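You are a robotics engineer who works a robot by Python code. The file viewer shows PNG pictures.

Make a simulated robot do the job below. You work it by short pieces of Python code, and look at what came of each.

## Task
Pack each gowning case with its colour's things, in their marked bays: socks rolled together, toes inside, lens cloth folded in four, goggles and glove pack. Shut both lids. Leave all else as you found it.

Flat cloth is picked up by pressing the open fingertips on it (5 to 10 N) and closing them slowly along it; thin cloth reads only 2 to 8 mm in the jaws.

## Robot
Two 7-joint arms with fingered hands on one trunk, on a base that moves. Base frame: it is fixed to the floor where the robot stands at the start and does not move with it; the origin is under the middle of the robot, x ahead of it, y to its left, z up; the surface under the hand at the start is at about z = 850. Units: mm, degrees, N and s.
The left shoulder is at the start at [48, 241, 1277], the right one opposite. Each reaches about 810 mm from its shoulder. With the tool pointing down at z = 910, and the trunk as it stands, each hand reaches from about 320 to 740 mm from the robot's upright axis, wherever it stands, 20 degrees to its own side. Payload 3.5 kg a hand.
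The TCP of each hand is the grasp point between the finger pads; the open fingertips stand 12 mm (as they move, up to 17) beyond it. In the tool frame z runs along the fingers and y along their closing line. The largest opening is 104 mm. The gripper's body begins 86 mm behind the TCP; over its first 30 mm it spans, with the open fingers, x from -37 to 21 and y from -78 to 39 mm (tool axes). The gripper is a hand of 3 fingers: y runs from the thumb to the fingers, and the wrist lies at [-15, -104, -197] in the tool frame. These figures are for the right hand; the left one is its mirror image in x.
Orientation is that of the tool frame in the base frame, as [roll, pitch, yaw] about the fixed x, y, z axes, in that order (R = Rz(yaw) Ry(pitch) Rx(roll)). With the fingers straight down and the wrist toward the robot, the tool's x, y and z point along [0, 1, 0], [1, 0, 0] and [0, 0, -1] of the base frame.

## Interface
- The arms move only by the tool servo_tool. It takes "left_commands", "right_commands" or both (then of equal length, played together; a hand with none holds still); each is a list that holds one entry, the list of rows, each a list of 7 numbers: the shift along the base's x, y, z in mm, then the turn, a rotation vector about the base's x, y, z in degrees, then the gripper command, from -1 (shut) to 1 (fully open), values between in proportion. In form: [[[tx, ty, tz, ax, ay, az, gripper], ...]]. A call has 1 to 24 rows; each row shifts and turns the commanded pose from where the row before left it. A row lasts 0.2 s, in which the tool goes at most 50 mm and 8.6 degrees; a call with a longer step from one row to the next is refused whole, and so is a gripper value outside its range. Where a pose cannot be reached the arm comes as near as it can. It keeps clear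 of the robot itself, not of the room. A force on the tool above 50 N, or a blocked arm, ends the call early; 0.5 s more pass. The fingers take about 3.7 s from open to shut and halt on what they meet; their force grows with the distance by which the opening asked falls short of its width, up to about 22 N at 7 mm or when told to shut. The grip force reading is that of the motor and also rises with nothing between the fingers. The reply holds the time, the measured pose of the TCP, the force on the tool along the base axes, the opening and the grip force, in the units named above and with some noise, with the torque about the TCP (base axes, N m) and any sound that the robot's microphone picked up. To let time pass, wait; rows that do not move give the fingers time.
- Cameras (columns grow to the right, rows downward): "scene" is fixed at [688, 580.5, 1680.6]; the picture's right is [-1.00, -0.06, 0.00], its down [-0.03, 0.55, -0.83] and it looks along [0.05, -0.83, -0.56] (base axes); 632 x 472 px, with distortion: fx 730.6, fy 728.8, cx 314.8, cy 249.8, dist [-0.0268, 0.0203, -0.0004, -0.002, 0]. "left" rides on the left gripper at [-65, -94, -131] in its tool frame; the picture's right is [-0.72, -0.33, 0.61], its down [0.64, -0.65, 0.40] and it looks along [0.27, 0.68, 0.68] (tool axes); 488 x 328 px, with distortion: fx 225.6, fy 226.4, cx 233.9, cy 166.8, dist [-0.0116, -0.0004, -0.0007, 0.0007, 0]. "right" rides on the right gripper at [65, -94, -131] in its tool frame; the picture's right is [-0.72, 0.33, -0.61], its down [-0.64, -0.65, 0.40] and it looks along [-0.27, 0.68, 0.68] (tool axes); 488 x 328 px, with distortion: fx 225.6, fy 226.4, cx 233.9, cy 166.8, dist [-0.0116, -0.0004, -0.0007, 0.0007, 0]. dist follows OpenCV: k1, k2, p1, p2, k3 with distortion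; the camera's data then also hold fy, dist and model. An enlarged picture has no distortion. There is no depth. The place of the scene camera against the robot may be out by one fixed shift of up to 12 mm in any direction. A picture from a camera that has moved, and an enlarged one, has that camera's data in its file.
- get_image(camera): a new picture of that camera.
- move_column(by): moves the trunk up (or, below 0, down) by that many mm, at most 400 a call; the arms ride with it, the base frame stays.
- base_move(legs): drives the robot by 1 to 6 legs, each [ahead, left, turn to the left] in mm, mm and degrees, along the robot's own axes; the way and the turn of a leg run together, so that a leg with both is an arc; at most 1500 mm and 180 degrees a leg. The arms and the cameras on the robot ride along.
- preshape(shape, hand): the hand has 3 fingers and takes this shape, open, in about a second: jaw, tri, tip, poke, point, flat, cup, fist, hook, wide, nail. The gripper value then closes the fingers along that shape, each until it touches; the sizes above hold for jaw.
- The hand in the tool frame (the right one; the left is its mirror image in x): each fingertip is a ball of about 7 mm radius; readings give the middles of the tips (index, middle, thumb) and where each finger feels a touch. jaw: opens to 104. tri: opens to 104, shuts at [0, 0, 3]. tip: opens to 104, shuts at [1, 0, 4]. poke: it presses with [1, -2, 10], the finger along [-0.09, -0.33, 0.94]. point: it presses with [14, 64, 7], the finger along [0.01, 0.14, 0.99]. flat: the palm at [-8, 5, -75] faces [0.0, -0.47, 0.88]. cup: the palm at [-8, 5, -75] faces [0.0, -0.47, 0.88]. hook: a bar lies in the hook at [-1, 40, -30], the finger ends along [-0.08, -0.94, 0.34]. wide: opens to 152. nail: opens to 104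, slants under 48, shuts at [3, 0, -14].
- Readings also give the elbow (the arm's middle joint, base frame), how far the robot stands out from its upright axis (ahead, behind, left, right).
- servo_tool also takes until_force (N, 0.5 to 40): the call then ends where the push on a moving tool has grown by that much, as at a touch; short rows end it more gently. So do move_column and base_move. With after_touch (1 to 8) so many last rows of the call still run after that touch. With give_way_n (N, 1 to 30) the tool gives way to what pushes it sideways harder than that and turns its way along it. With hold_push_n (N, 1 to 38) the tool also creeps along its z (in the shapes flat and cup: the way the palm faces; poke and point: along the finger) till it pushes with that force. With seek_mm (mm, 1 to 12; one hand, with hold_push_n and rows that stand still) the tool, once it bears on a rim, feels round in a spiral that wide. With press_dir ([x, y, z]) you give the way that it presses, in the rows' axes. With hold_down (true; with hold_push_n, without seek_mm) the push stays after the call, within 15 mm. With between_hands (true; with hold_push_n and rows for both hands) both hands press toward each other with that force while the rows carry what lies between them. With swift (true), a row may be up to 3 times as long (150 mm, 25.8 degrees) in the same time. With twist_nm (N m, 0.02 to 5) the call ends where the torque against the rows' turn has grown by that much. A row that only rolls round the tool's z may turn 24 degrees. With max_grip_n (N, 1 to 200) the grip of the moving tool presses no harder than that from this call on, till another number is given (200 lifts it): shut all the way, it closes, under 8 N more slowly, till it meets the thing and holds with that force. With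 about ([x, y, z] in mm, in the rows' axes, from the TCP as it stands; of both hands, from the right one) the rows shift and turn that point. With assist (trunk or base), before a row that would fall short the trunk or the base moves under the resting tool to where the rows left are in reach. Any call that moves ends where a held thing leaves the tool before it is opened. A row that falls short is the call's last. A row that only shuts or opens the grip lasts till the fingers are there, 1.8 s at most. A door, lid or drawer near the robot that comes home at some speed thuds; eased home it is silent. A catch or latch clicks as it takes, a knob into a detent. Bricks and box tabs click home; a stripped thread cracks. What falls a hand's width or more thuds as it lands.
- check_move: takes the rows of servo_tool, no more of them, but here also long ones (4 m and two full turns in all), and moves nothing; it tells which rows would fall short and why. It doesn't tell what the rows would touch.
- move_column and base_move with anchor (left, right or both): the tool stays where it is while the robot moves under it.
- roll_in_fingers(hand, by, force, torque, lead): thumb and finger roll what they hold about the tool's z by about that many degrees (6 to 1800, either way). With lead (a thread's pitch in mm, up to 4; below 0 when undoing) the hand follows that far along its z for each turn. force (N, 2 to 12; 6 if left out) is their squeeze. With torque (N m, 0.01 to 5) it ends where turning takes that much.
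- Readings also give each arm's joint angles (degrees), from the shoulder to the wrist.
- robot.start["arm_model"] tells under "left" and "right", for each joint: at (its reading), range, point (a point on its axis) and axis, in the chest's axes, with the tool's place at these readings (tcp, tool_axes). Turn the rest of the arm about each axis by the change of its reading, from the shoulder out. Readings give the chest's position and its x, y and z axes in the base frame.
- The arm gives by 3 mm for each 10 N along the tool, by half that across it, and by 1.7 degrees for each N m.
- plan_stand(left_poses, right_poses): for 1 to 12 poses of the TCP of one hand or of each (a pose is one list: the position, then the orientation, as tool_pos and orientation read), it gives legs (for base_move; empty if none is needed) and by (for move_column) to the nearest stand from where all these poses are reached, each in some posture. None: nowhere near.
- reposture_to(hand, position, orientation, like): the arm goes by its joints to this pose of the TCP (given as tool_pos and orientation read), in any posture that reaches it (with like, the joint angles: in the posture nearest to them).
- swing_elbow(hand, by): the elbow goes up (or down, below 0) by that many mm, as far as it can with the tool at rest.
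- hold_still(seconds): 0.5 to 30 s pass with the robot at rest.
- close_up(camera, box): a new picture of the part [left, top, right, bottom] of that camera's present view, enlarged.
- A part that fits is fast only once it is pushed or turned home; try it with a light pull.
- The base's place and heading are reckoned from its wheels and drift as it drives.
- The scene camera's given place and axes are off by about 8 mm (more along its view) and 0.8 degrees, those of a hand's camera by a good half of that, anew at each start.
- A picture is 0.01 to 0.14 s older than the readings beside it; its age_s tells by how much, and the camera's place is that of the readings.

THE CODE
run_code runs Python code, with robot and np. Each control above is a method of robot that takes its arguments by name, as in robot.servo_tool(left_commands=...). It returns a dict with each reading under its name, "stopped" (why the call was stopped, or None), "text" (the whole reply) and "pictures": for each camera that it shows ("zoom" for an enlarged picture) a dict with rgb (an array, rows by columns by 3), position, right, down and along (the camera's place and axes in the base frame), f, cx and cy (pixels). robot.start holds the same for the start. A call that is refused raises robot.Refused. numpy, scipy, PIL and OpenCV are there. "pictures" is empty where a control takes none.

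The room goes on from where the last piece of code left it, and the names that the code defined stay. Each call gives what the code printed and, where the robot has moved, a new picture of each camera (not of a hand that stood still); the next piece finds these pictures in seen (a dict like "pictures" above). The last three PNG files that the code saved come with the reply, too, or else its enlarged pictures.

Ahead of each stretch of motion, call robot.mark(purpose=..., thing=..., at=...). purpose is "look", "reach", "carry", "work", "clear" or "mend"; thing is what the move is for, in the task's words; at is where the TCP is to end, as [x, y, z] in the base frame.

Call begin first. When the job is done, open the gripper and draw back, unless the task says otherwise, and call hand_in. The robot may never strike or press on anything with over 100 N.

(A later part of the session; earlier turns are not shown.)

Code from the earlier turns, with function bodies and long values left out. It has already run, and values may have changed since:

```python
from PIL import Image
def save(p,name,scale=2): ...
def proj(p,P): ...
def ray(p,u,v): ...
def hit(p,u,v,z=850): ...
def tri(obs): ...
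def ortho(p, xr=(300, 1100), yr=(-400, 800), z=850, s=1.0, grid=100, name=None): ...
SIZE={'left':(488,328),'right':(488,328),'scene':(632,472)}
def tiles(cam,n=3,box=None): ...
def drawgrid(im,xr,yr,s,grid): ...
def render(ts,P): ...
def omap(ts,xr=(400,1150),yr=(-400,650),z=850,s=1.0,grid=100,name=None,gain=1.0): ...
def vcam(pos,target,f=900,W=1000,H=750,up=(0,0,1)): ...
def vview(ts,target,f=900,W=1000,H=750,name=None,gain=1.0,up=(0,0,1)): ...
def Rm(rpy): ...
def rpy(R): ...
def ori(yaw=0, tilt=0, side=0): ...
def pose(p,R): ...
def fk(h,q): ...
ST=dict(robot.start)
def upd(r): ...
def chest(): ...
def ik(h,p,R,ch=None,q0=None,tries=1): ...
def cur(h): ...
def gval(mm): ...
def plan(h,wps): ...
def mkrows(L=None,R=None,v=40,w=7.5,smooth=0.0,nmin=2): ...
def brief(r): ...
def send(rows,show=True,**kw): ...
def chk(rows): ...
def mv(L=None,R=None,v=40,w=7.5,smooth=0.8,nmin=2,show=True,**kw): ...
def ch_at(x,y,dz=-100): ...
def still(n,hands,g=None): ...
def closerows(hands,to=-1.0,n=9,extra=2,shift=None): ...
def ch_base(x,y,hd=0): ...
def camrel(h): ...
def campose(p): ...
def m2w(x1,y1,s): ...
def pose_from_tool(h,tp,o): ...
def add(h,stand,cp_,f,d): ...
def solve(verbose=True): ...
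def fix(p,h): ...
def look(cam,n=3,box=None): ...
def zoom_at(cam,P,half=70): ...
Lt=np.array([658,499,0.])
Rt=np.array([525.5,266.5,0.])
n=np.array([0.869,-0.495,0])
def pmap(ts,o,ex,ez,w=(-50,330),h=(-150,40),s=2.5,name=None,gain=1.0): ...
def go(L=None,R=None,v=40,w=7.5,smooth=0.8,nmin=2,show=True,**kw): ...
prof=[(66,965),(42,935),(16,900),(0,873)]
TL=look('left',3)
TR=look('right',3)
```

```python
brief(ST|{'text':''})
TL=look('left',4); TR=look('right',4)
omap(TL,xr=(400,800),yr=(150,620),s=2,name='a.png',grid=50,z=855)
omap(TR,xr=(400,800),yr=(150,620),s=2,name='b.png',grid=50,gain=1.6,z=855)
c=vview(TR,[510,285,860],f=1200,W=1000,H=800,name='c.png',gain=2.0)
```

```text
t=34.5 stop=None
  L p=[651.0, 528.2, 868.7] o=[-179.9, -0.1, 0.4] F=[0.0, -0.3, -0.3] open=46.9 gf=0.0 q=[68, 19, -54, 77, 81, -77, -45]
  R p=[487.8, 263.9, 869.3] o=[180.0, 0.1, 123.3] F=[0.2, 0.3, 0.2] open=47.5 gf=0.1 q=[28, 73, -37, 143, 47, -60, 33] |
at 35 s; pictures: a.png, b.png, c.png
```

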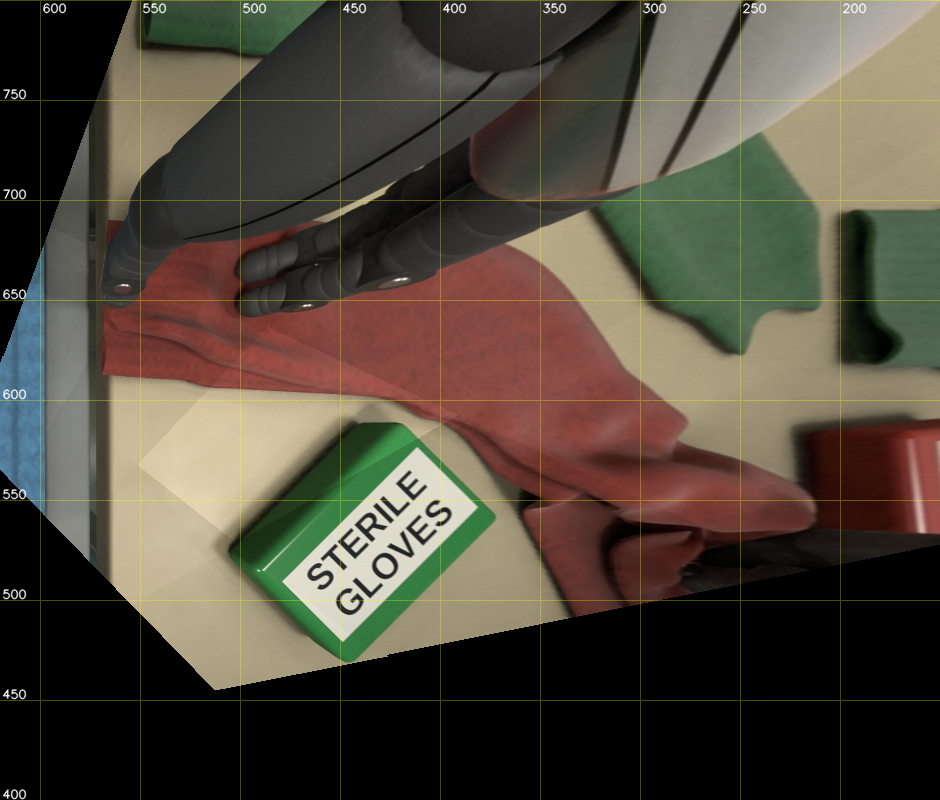

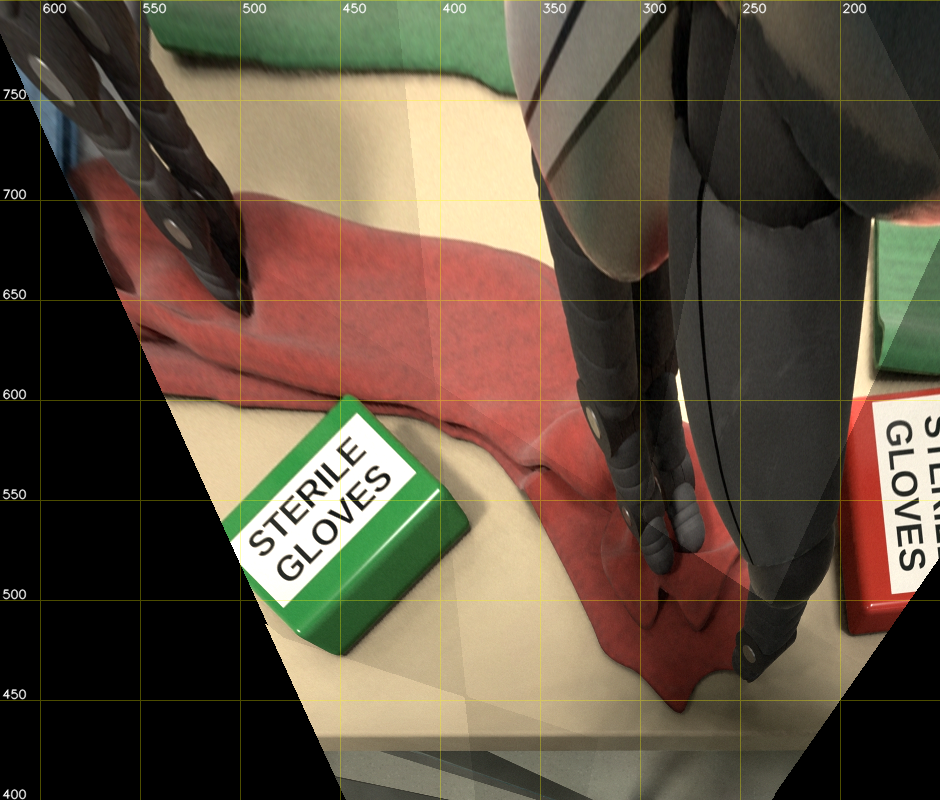

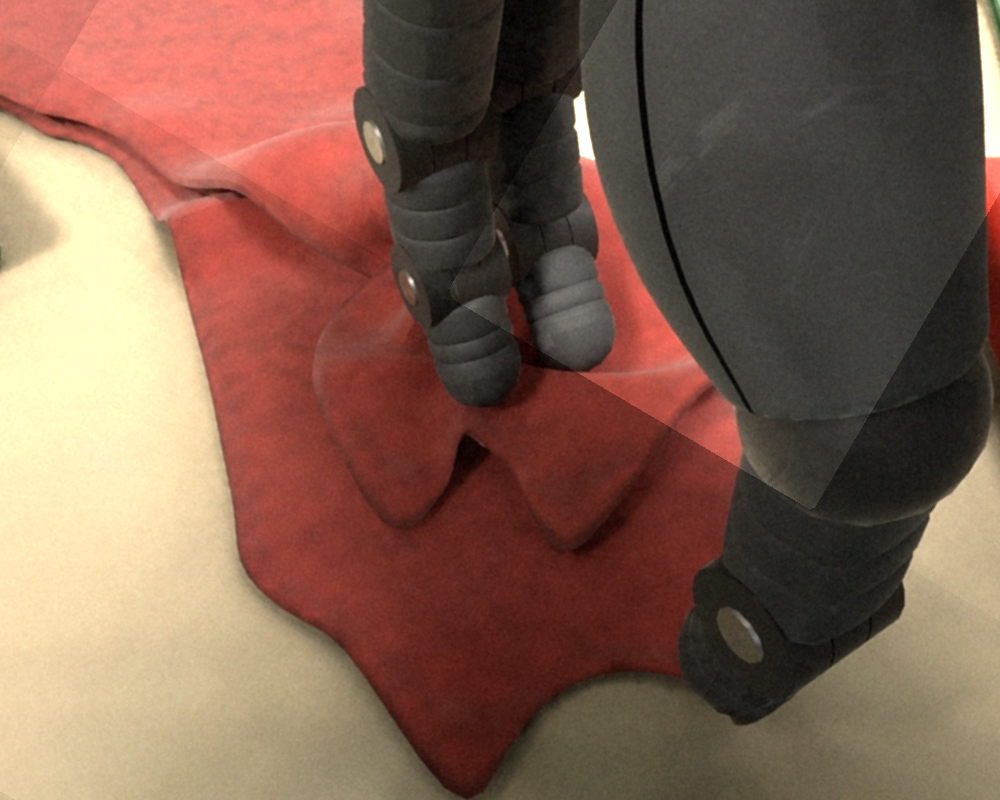

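```python
robot.mark(purpose='clear',thing='red sock',at=[488,264,915])
r=upd(robot.move_column(by=45)); brief(r)
TL=look('left',4); TR=look('right',4)
omap(TL,xr=(400,800),yr=(150,620),s=2,name='a.png',grid=50,z=855)
omap(TR,xr=(400,800),yr=(150,620),s=2,name='b.png',grid=50,gain=1.6,z=855)
c=vview(TR,[510,285,860],f=1200,W=1000,H=800,name='c.png',gain=2.0)
```

```text
t=35.9 stop=None
  L p=[651.4, 528.5, 913.5] o=[179.9, 0.0, 0.4] F=[-0.1, 0.2, -0.3] open=48.9 gf=0.0 q=[61, 13, -43, 72, 72, -84, -50]
  R p=[487.1, 263.8, 914.6] o=[-179.9, 0.0, 123.3] F=[-0.1, 0.1, -0.5] open=48.4 gf=0.0 q=[23, 68, -31, 141, 49, -64, 28] | robot x, y, heading: [116.4, 486.4, 0.5] | chest position: [161.7, 484.4, 1204.6]
at 36 s; pictures: scene, right, left, a.png, b.png, c.png
```

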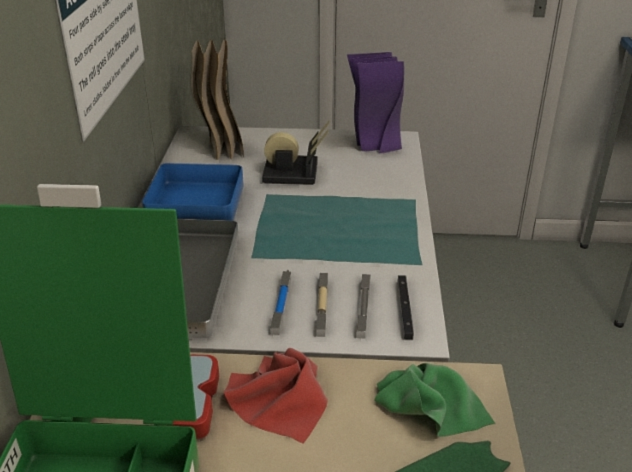

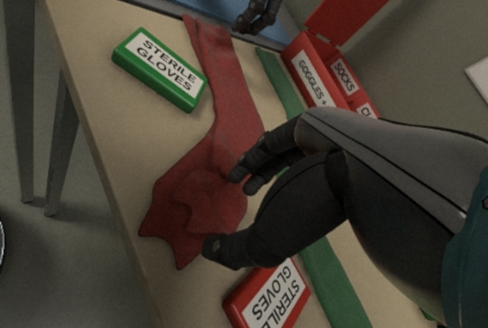

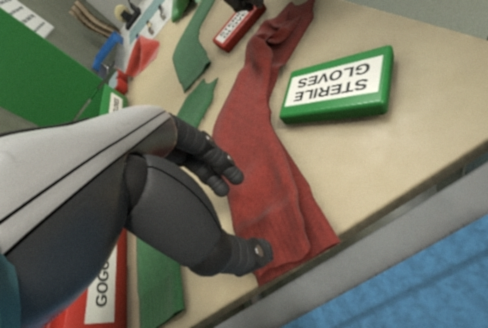

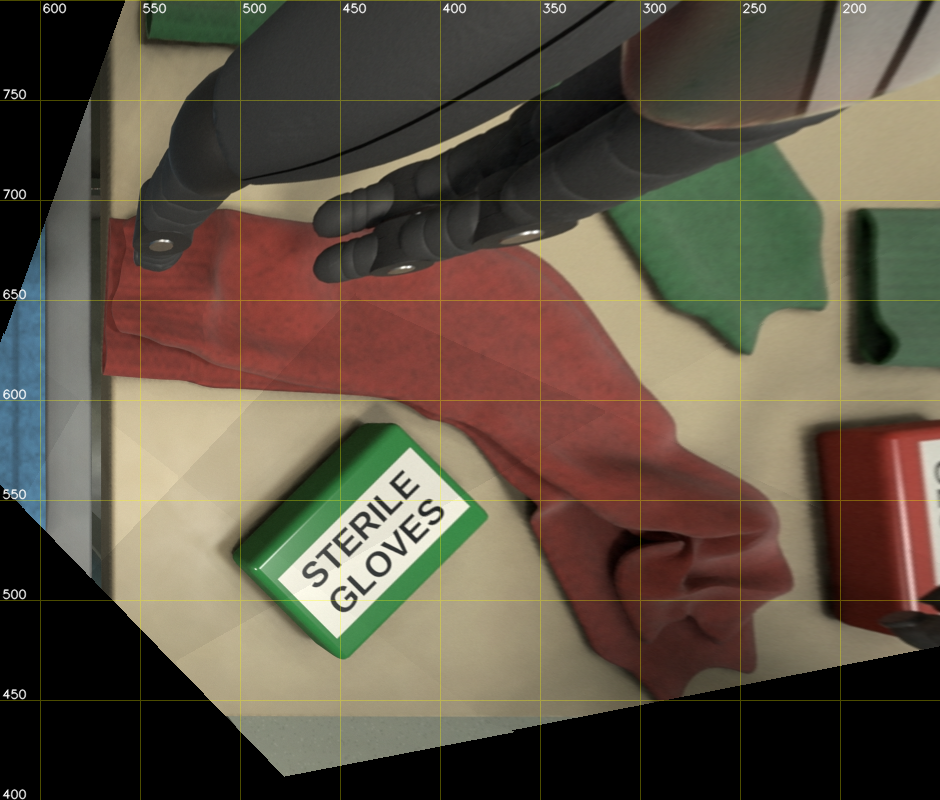

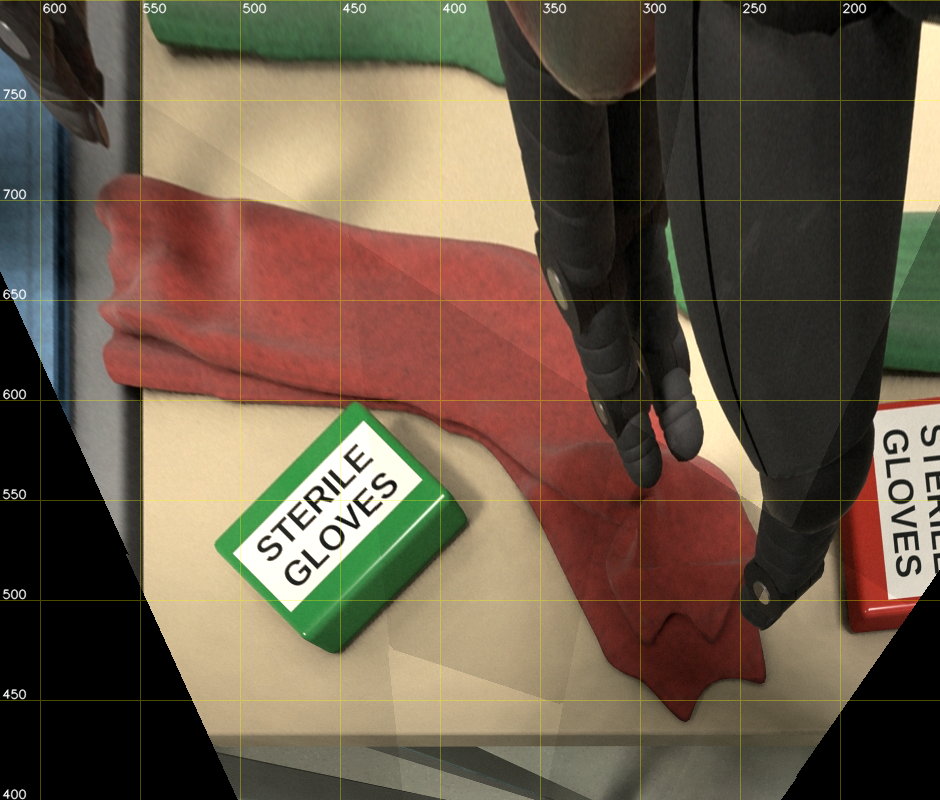

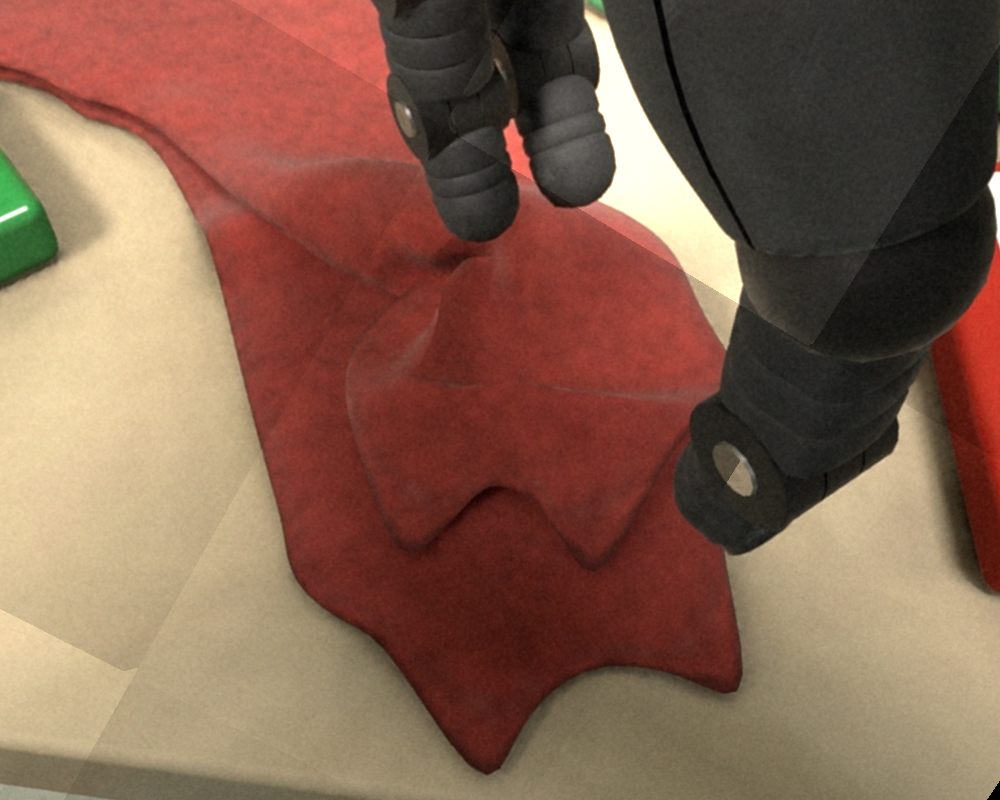

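```python
def dirv(yaw): return np.array([np.cos(np.radians(yaw)),np.sin(np.radians(yaw)),0])
def tcp_from(Pw,R,ptool): return np.array(Pw,float)-R.apply(ptool)
yaw=26; u=dirv(yaw); R1=ori(yaw,5)
T=tcp_from([450,255,857],R1,[0,-38,3]); print(T)
for p,t in ((T,5),(T+[0,0,40],0),(T+u*80+[0,0,30],-60)): print(ik('right',p,ori(yaw,t))[:2])
robot.mark(purpose='reach',thing='red socks (toes)',at=list(T))
r=go(R=[(T+[0,0,20],R1,62),(T+[0,0,4],R1,62)],v=15,nmin=4)
r=send(still(3,['right']),hold_push_n=4)
print(r['right_fingertips'])
z=robot.close_up(camera='right',box=[110,110,330,320]); z=robot.close_up(camera='left',box=[220,0,340,80])
```

```text
[483.8 271.5 863.3]
(np.float64(0.009164752384871036), array([  8.8,  63.7, -32.1, 140.2,  26.1, -57.9,  38.3]))
(np.float64(8.218144871455616), array([ 26.7,  66.1, -38.5, 141. ,  41.8, -67.2,  38.3]))
(np.float64(0.0319769579119204), array([  73.6,   20.7,  -71.8,   69.3,   74. , -112. ,   21. ]))
t=37.4 stop=None
  L p=[651.4, 528.4, 914.2] o=[179.9, 0.0, 0.4] F=[-0.1, 0.3, -0.5] open=48.9 gf=0.0 q=[62, 13, -43, 71, 72, -84, -50]
  R p=[483.7, 271.6, 867.6] o=[175.0, 0.1, 116.3] F=[-0.3, 0.5, 0.5] open=61.6 gf=0.0 q=[10, 64, -33, 140, 26, -57, 39] | right joints allow a turn about the tool's z of: [20.0, -270.0] | robot x, y, heading: [116.3, 486.4, 0.5] | chest position: [161.2, 484.4, 1204.7]
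t=38.5 stop=None
  L p=[651.3, 528.5, 914.2] o=[179.9, 0.0, 0.4] F=[0.3, 0.2, -0.5] open=48.9 gf=0.0 q=[62, 13, -43, 71, 72, -84, -50]
  R p=[483.7, 271.5, 864.9] o=[175.1, 0.1, 116.4] F=[-0.1, 0.0, 2.6] open=61.8 gf=0.1 q=[10, 64, -33, 140, 26, -57, 39] | left_mean force: [-0.01, 0.35, -0.63] | right_mean force: [-0.14, 0.31, 1.44] | right_touch: [-, -, [2.4, -44.0, 11.0]] | right joints allow a turn about the tool's z of: [90.0, -270.0] | robot x, y, heading: [116.3, 486.4, 0.5] | chest position: [161.1, 484.5, 1204.7]
[[5.9, 38.2, 3.9], [-11.1, 37.8, 4.4], [0.1, -38.9, 3.2]]
at 38 s; pictures: scene, right, 283_zoom.png, 284_zoom.png
```

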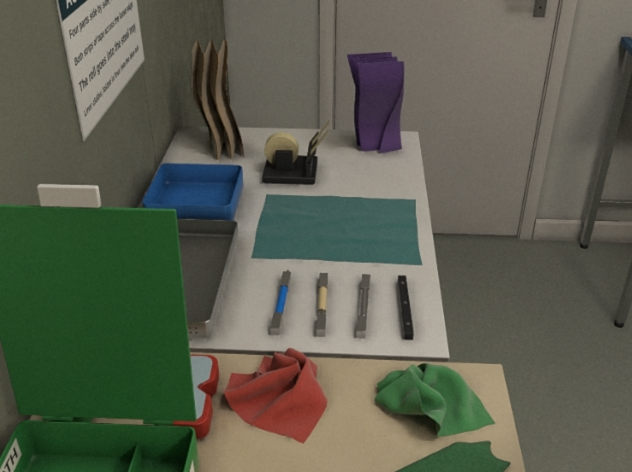

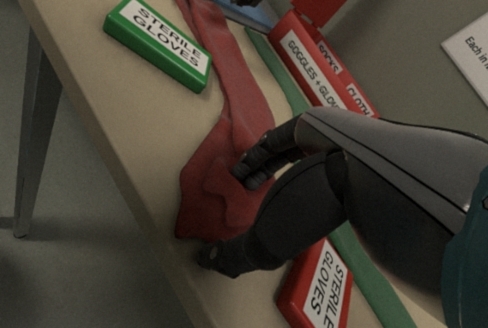

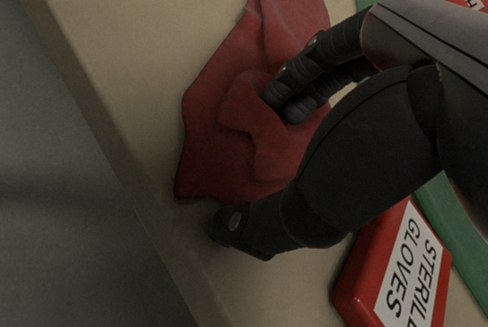

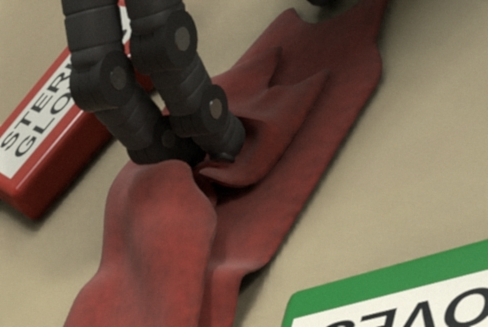

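```python
robot.mark(purpose='work',thing='red socks (pinch the toes)',at=[484,272,864])
rows=closerows(['right'],n=11,extra=2)
ax=np.degrees((ori(yaw,2)*ori(yaw,5).inv()).as_rotvec())
for i in range(3): rows['right'][i][3:6]=list(map(float,ax/3))
r=send(rows,hold_push_n=5)
print(r['right_fingertips'])
def views(P,fR=1100,fL=2400,gR=2.0,gL=1.1,cams=('right','left'),name='a.png',W=700,H=600):
    ims=[];out={}
    for cam in cams:
        p=fix(robot.get_image(camera=cam)['pictures'][cam],cam)
        d=np.linalg.norm(np.array(P)-p['position']); f=W*d/170
        c=vcam(p['position'],P,f,W,H)
        cs=[c['position']+1000*(a*W/2/f*c['right']+b*H/2/f*c['down']+c['along']) for a in (-1,1) for b in (-1,1)]
        uv=proj(p,np.array(cs)); Wc,Hc=SIZE[cam]
        if np.isnan(uv).any(): box=(0,0,Wc,Hc)
        else: box=(max(0,uv[:,0].min()),max(0,uv[:,1].min()),min(Wc,uv[:,0].max()),min(Hc,uv[:,1].max()))
        if box[2]-box[0]<10 or box[3]-box[1]<10: continue
        ts=look(cam,2,box)
        v=vview(ts,P,f=f,W=W,H=H); im=v['rgb'].astype(float); m=np.percentile(im[im.sum(2)>0],90) if (im.sum(2)>0).any() else 255
        v['rgb']=(255*np.clip(im/m*0.85,0,1)**0.85).astype(np.uint8); out[cam]=v; ims.append(v['rgb'])
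    Image.fromarray(np.hstack(ims)).save(name); return out
V=views([495,278,865])
```

```text
t=43.3 stop=None
  L p=[651.2, 528.5, 914.3] o=[179.9, -0.1, 0.4] F=[0.1, -0.3, -0.4] open=48.9 gf=0.0 q=[62, 13, -43, 71, 72, -84, -50]
  R p=[484.2, 272.0, 862.9] o=[177.7, 0.2, 116.0] F=[-0.2, -0.3, 6.0] open=10.3 gf=21.7 q=[13, 62, -34, 139, 29, -61, 37] | left_mean force: [0.17, 0.04, -0.58] | right_mean force: [-0.14, -0.06, 5.14] | right joints allow a turn about the tool's z of: [60.0, -240.0] | robot x, y, heading: [116.3, 486.4, 0.5] | chest position: [161.0, 484.5, 1204.8]
[[6.7, 10.1, 2.9], [-10.8, 11.9, 2.3], [1.4, -4.9, 1.1]]
at 44 s; pictures: scene, right, a.png
```

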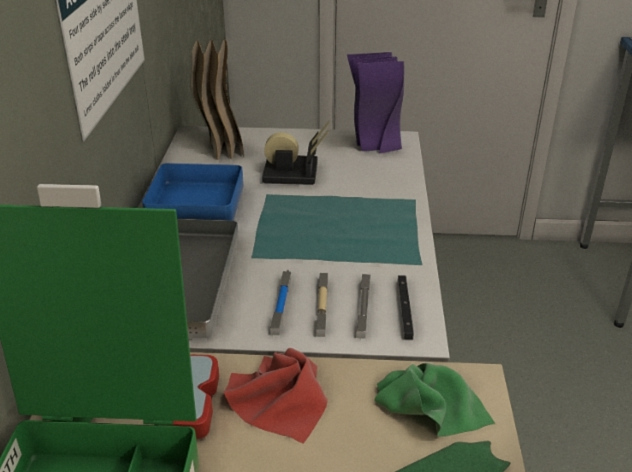

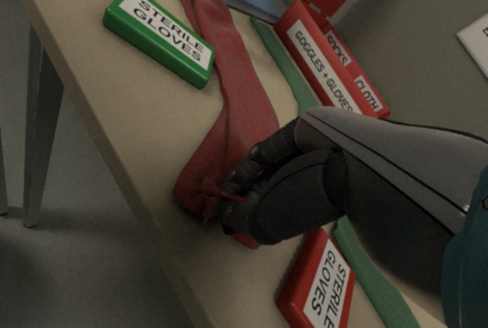

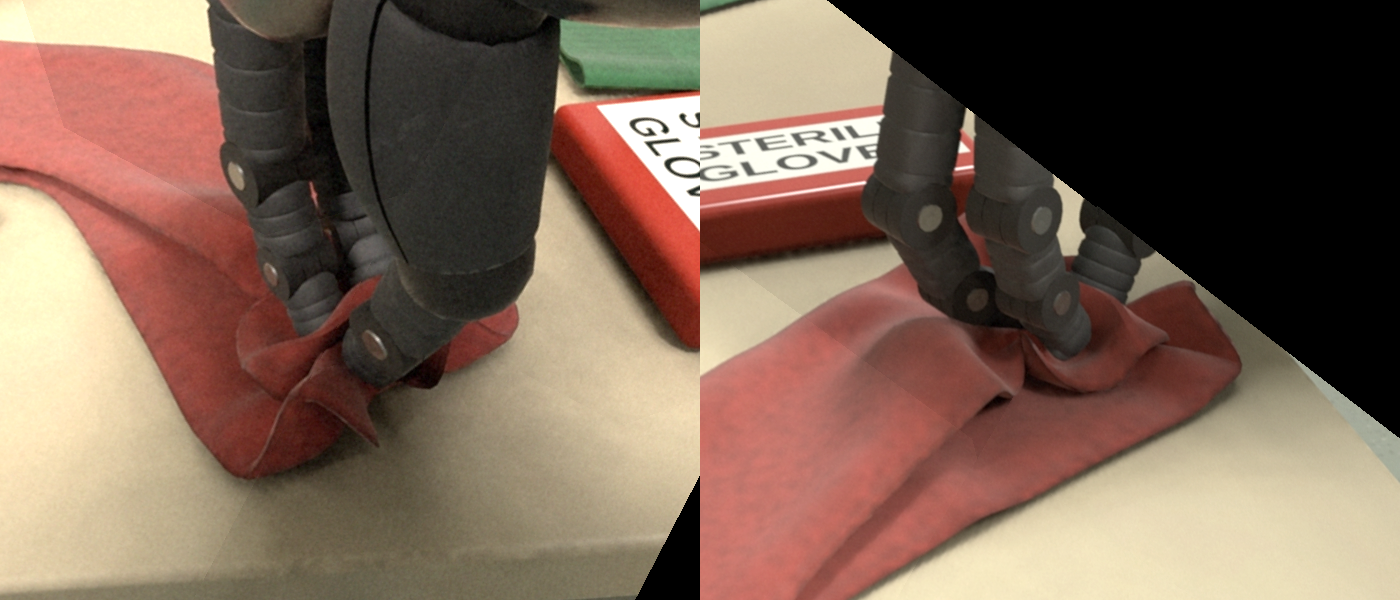

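```python
T0=cur('right')[0]; Z=np.array([0,0,1.])
arc=[(6,20,-2),(25,42,-16),(55,45,-36),(85,24,-52)]
robot.mark(purpose='work',thing='red socks (roll)',at=list(T0+u*85+Z*24))
r=go(R=[(T0+u*a+Z*b,ori(yaw,t)) for a,b,t in arc],v=12,w=6)
V=views(T0+u*65+Z*10)
```

```text
t=46.5 stop=None
  L p=[651.5, 528.4, 914.1] o=[179.9, 0.0, 0.4] F=[-0.3, -0.5, -0.9] open=48.9 gf=0.1 q=[62, 13, -43, 71, 72, -84, -50]
  R p=[560.4, 308.5, 884.9] o=[-127.3, -0.1, 115.9] F=[-0.1, -3.5, 1.1] open=6.5 gf=22.2 q=[72, 24, -71, 76, 72, -106, 23] | right joints allow a turn about the tool's z of: [80.0, -70.0] | robot x, y, heading: [116.3, 486.4, 0.5] | chest position: [161.3, 484.5, 1205.0]
at 47 s; pictures: scene, right, a.png
```

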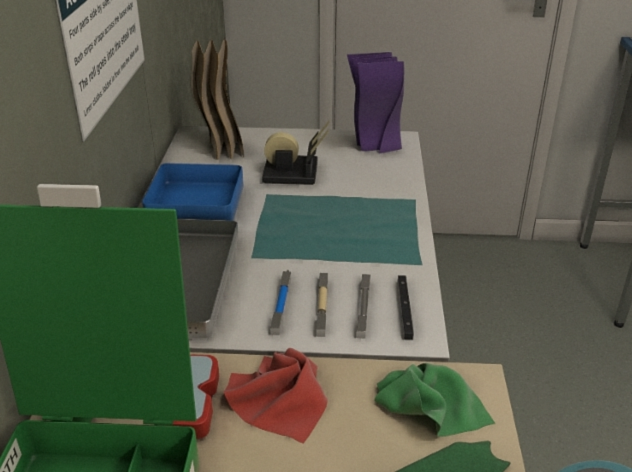

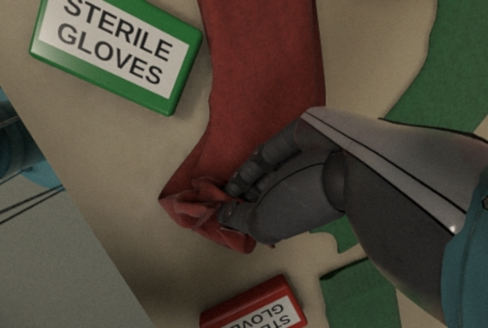

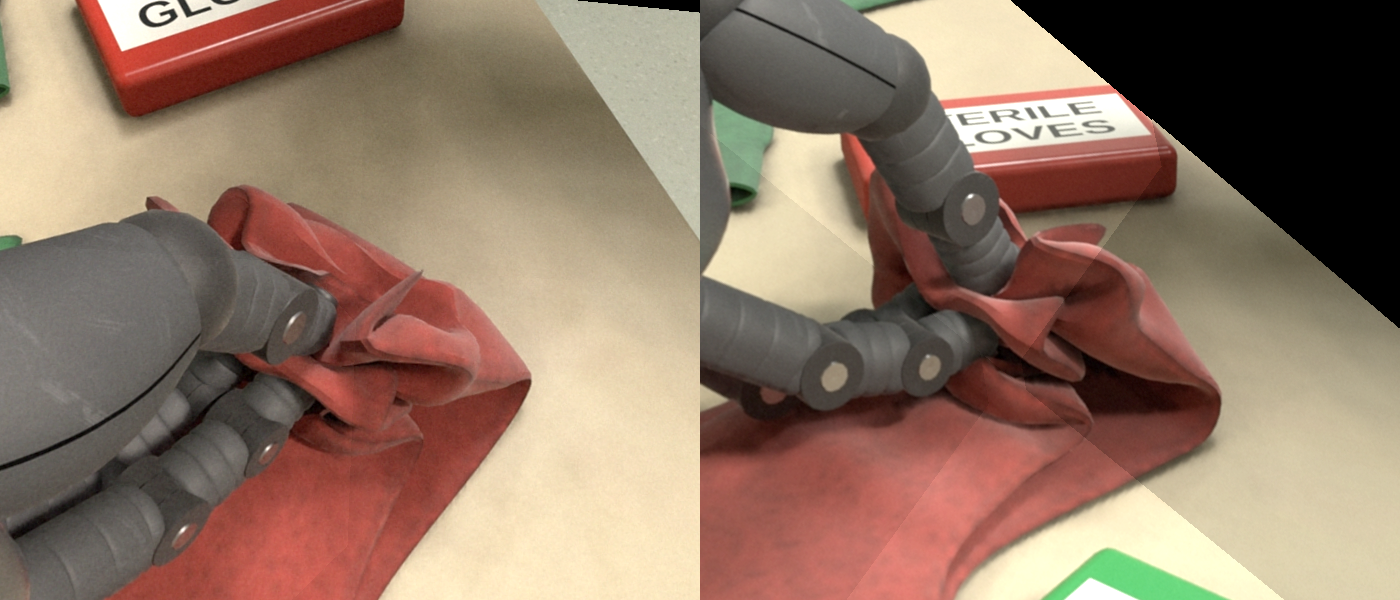

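```python
T1=cur('right')[0]
r=go(R=[(T1+u*12+Z*0,)],v=10,show=False)
T1=cur('right')[0]
robot.mark(purpose='clear',thing='red socks',at=list(T1+u*30+Z*45))
r=go(R=[(T1+Z*7,None,24)],v=3,nmin=4,show=False)
r=go(R=[(T1+u*25+Z*22,None,28),(T1+u*25+Z*55,ori(yaw,-35),45)],v=12)
V=views(T0+u*70+Z*5)
TL=look('left',3); TR=look('right',3)
Image.fromarray(np.hstack([omap(TL,xr=(420,740),yr=(220,520),s=2.3,grid=50,z=860),omap(TR,xr=(420,740),yr=(220,520),s=2.3,grid=50,gain=1.6,z=860)])).save('b.png')
```

```text
t=50.7 stop=None
  L p=[651.4, 528.5, 914.1] o=[179.9, 0.0, 0.4] F=[0.1, -0.6, -0.5] open=48.9 gf=0.1 q=[62, 13, -43, 72, 72, -84, -50]
  R p=[593.6, 324.7, 940.3] o=[-145.3, -0.1, 116.0] F=[1.1, -1.7, 0.0] open=44.2 gf=0.1 q=[77, 31, -68, 90, 72, -98, 28] | right joints allow a turn about the tool's z of: [110.0, -80.0] | robot x, y, heading: [116.3, 486.4, 0.5] | chest position: [161.4, 484.5, 1204.3]
at 51 s; pictures: scene, right, a.png, b.png
```

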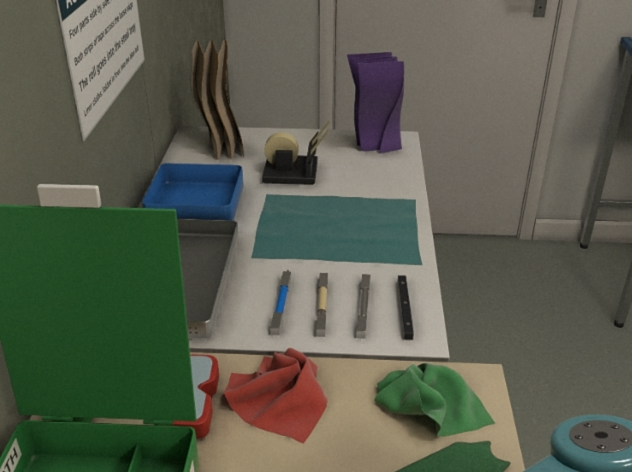

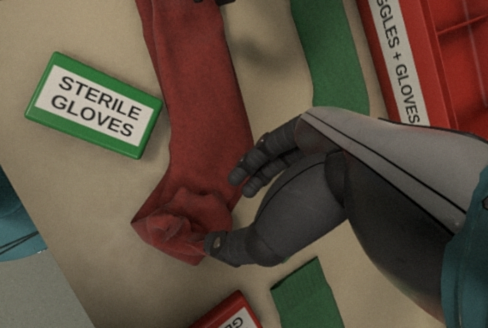

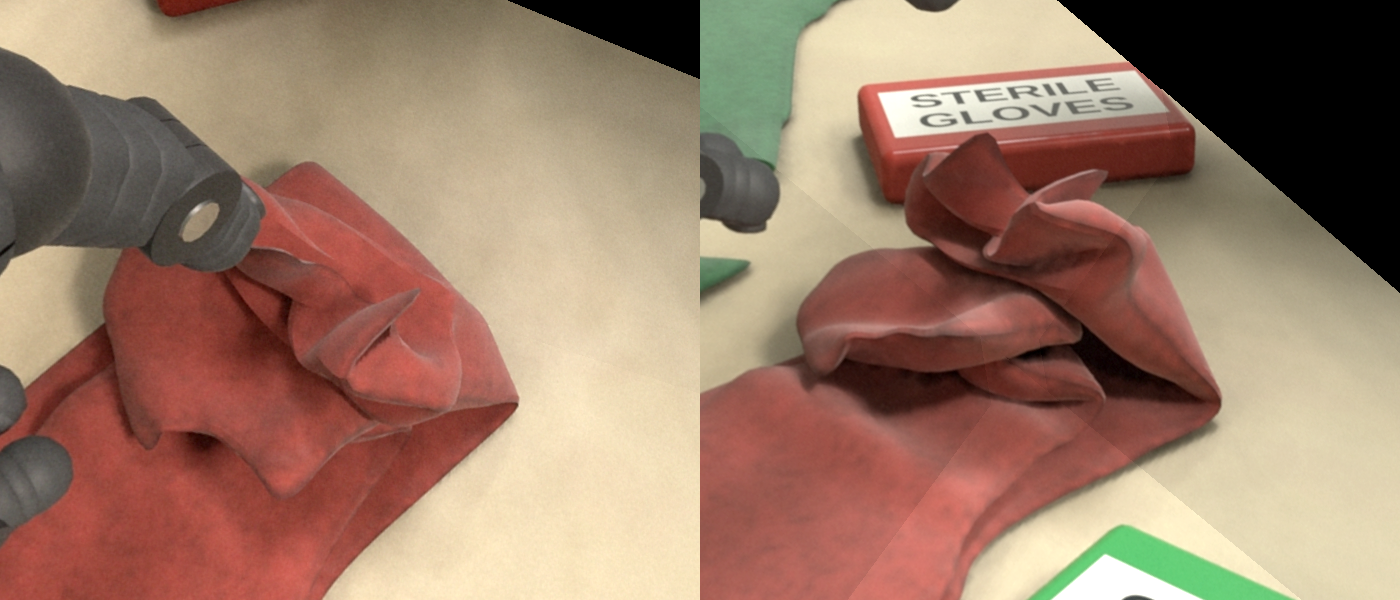

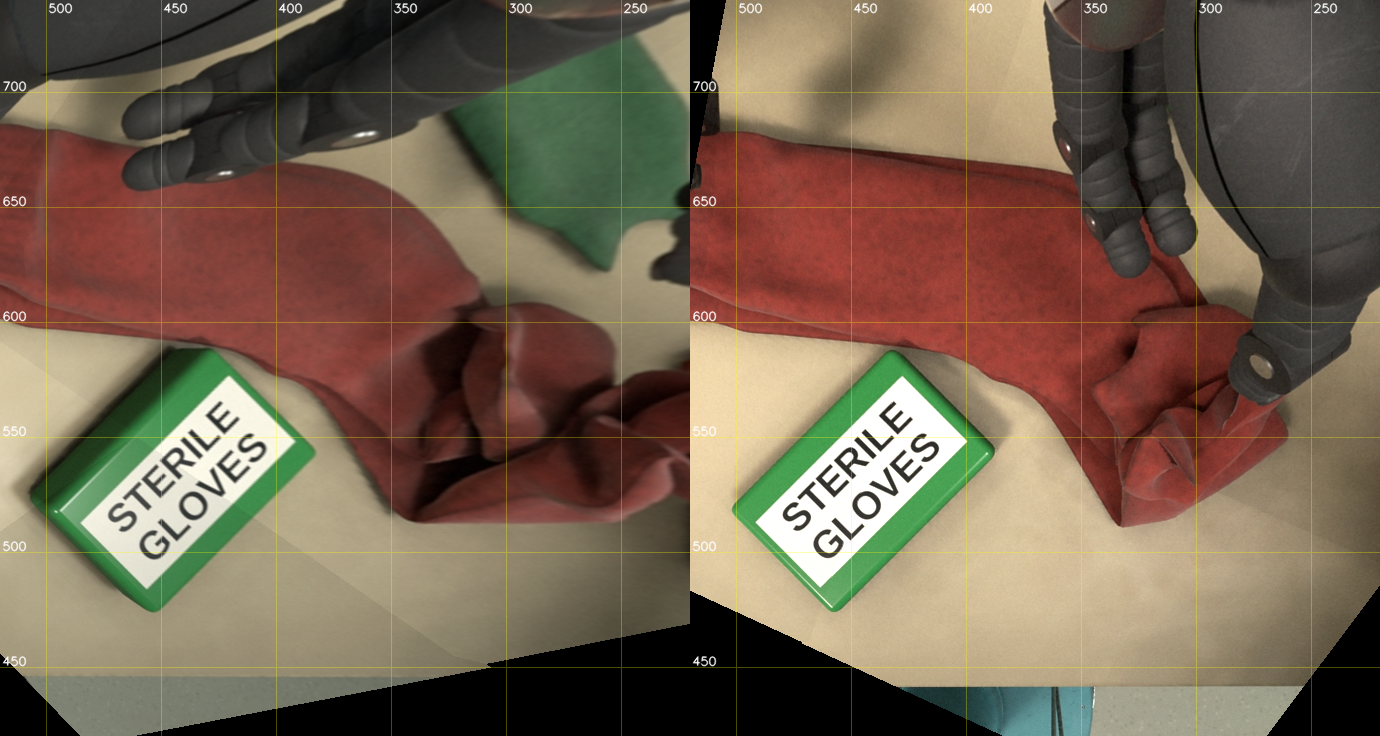

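```python
def t2(V,a,b,off=700):
    X,res=tri([(V['right'],*a),(V['left'],b[0]-off,b[1])]); return X.round(1).tolist(),round(float(res[0]),1)
print('tip',t2(V,(420,290),(1105,172)),'front',t2(V,(300,355),(988,248)),'foldL',t2(V,(517,402),(1220,402)),'uptoe',t2(V,(150,447),(825,372)))
yaw=27;u=dirv(yaw);F=np.array([531,296,0.])
R2=ori(yaw,20); T=tcp_from(F-u*11+Z*858,R2,[0,-27,3]); print(T)
for p,t in ((T,20),(T-u*25+Z*20,20),(T+u*30+Z*45,-15),(T+u*95+Z*25,-52)): print(ik('right',p,ori(yaw,t),q0=[20,60,-35,130,30,-50,35])[:2])
```

```text
tip ([535.8, 316.2, 906.9], 0.7) front ([562.4, 320.9, 891.9], 1.1) foldL ([510.7, 331.9, 854.0], 0.4) uptoe ([600.3, 329.4, 867.6], 1.1)
[542.9 302.1 870.1]
(np.float64(0.006411266503279522), array([  9.5,  55.6, -33.1, 132.6,  14.4, -44.4,  37.8]))
(np.float64(0.008864262399303309), array([  4.3,  61.4, -28.6, 138.9,  14.2, -44.6,  41.7]))
(np.float64(0.012377877153990793), array([ 51.2,  39. , -45.6, 115.8,  50.8, -93.6,  28.1]))
(np.float64(0.04813653285352927), array([  71.7,    3.2,  -47.9,   45.4,   44.3, -111.5,    3.1]))
at 51 s; pictures: none, as the robot has not moved
```

```python
T=tcp_from(F-u*12+Z*859,R2,[0,-29,3])
robot.mark(purpose='reach',thing='red socks (roll)',at=list(T))
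r=go(R=[(T-u*10+Z*66,ori(yaw,8),44),(T-u*22+Z*34,R2,44),(T-u*6+Z*14,),(T,)],v=14,w=7.5,smooth=0.6)
V=views(F+u*30+Z*870)
print(r['text'].split('right_elbow')[0][-200:])
```

```text
t=53.5 stop=None
  L p=[651.3, 528.5, 914.4] o=[179.9, -0.1, 0.4] F=[0.3, -0.1, -0.4] open=48.9 gf=0.0 q=[62, 13, -43, 71, 72, -84, -50]
  R p=[543.5, 303.0, 872.2] o=[160.1, 0.1, 116.9] F=[-2.2, 0.8, 2.5] open=44.4 gf=0.1 q=[35, 66, -64, 132, 2, -42, 62] | right_touch: [-, -, [4.6, -34.9, 11.9]] | right joints allow a turn about the tool's z of: [100.0, -30.0] | robot x, y, heading: [116.3, 486.4, 0.5] | chest position: [161.0, 484.4, 1204.9]
1
right_shape: jaw
right_fingertips: [[6.2, 29.6, 3.8], [-10.8, 29.8, 4.1], [0.1, -30.5, 3.1]]
right_touch: [-, -, [4.6, -34.9, 11.9]]
right_joint angles: [35.2, 66.3, -64.2, 132.7, 2.5, -42.4, 62.8]
at 54 s; pictures: scene, right, a.png
```

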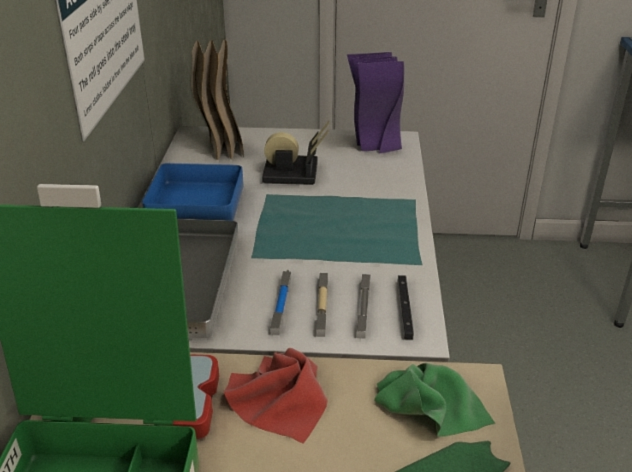

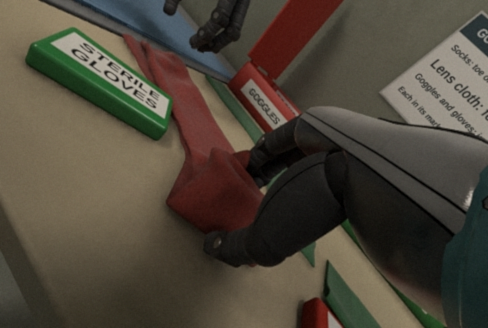

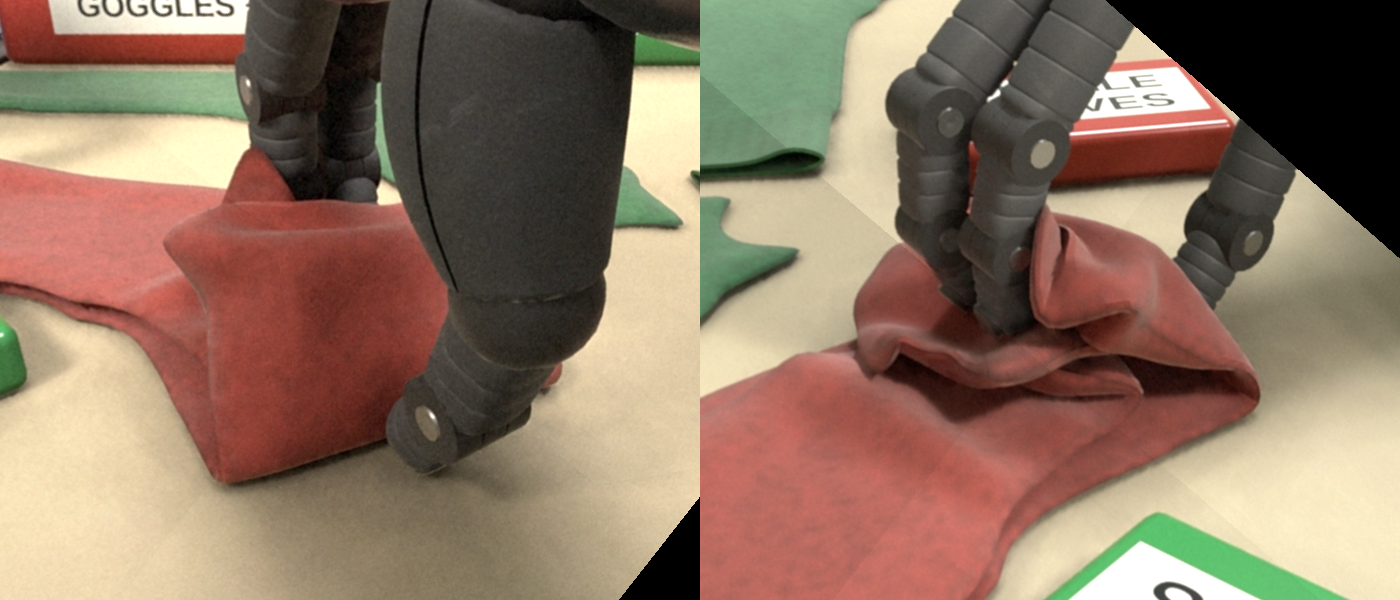

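```python
robot.mark(purpose='work',thing='red socks (roll)',at=list(cur('right')[0]+u*10-Z*3))
r=send(closerows(['right'],n=8,extra=2,shift={'right':u*10-Z*4}))
print(r['right_fingertips'])
V=views(F+u*30+Z*870)
```

```text
t=55.8 stop=None
  L p=[651.2, 528.5, 914.3] o=[179.9, -0.1, 0.4] F=[-0.1, -0.4, -0.3] open=48.9 gf=0.0 q=[62, 13, -43, 71, 72, -84, -50]
  R p=[552.6, 307.3, 868.9] o=[160.0, 0.1, 116.9] F=[-1.7, 0.3, 3.7] open=12.2 gf=21.6 q=[36, 64, -64, 130, 3, -42, 61] | left_mean force: [0.25, -0.43, -0.32] | right_mean force: [-1.74, 0.41, 3.59] | right joints allow a turn about the tool's z of: [110.0, -30.0] | robot x, y, heading: [116.3, 486.4, 0.5] | chest position: [160.9, 484.4, 1204.9]
[[6.4, 11.5, 3.5], [-11.9, 12.6, 2.9], [1.7, -5.6, -0.4]]
at 56 s; pictures: scene, right, a.png
```

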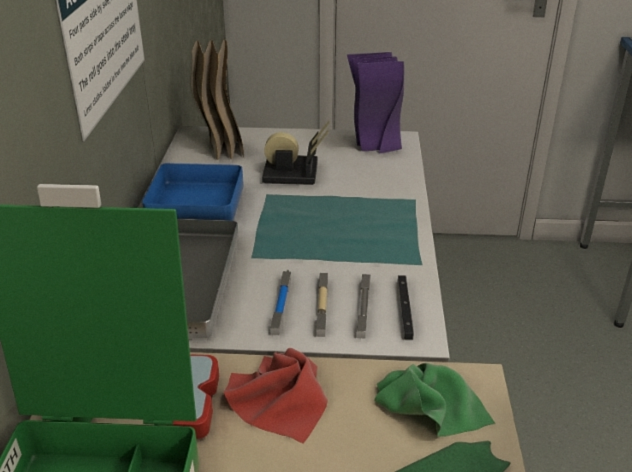

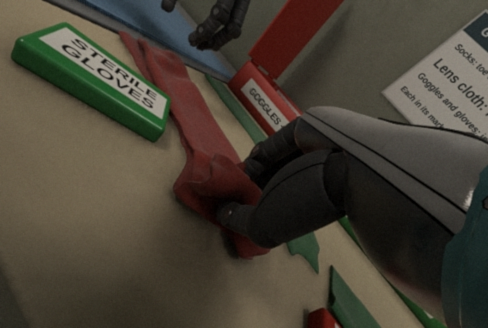

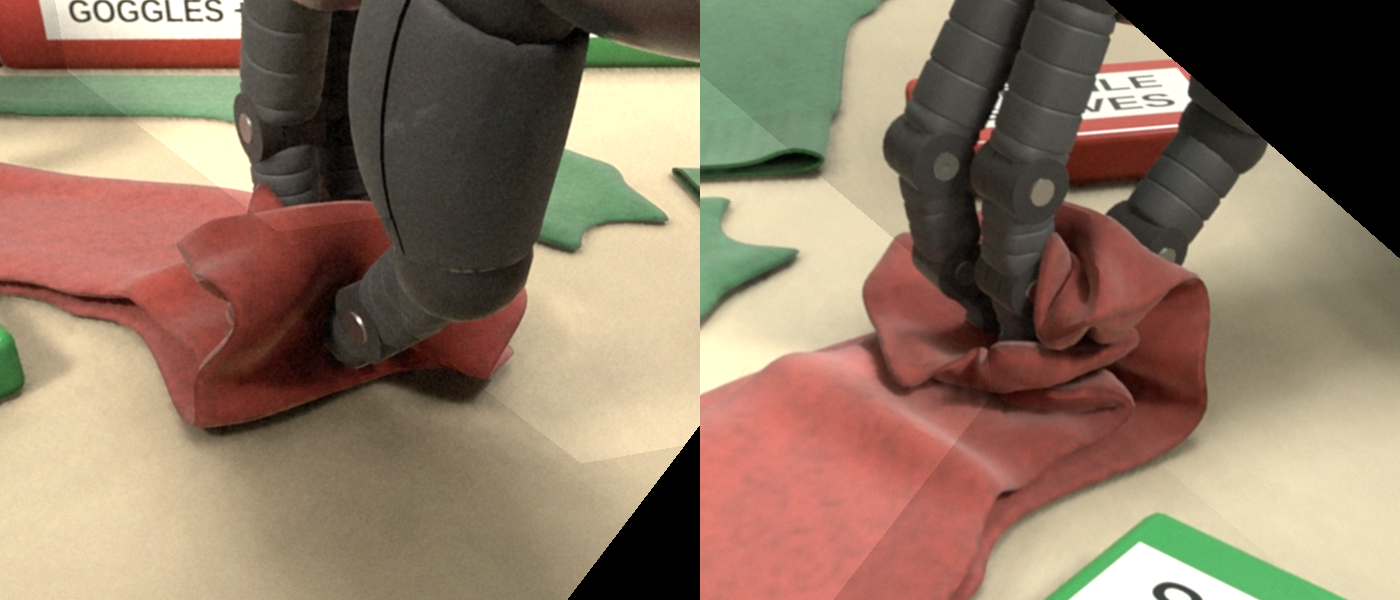

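```python
T0=cur('right')[0]
arc=[(4,18,10,27),(22,37,-10,28),(50,41,-32,31),(82,21,-52,34)]
robot.mark(purpose='work',thing='red socks (roll)',at=list(T0+u*82+Z*21))
r=go(R=[(T0+dirv((27+y_)/2)*a+Z*b,ori(y_,t)) for a,b,t,y_ in arc],v=12,w=6)
V=views(T0+u*65+Z*5)
```

```text
t=59.2 stop=None
  L p=[651.4, 528.4, 914.3] o=[-180.0, 0.0, 0.4] F=[0.0, -0.3, -0.1] open=48.9 gf=0.1 q=[62, 13, -43, 72, 72, -84, -50]
  R p=[623.2, 348.9, 889.1] o=[-127.8, -0.2, 123.8] F=[0.6, -2.6, 1.3] open=4.3 gf=21.8 q=[81, 7, -78, 46, 73, -100, 5] | right joints allow a turn about the tool's z of: [60.0, -20.0] | robot x, y, heading: [116.3, 486.4, 0.5] | chest position: [161.4, 484.4, 1204.3]
at 59 s; pictures: scene, right, a.png
```

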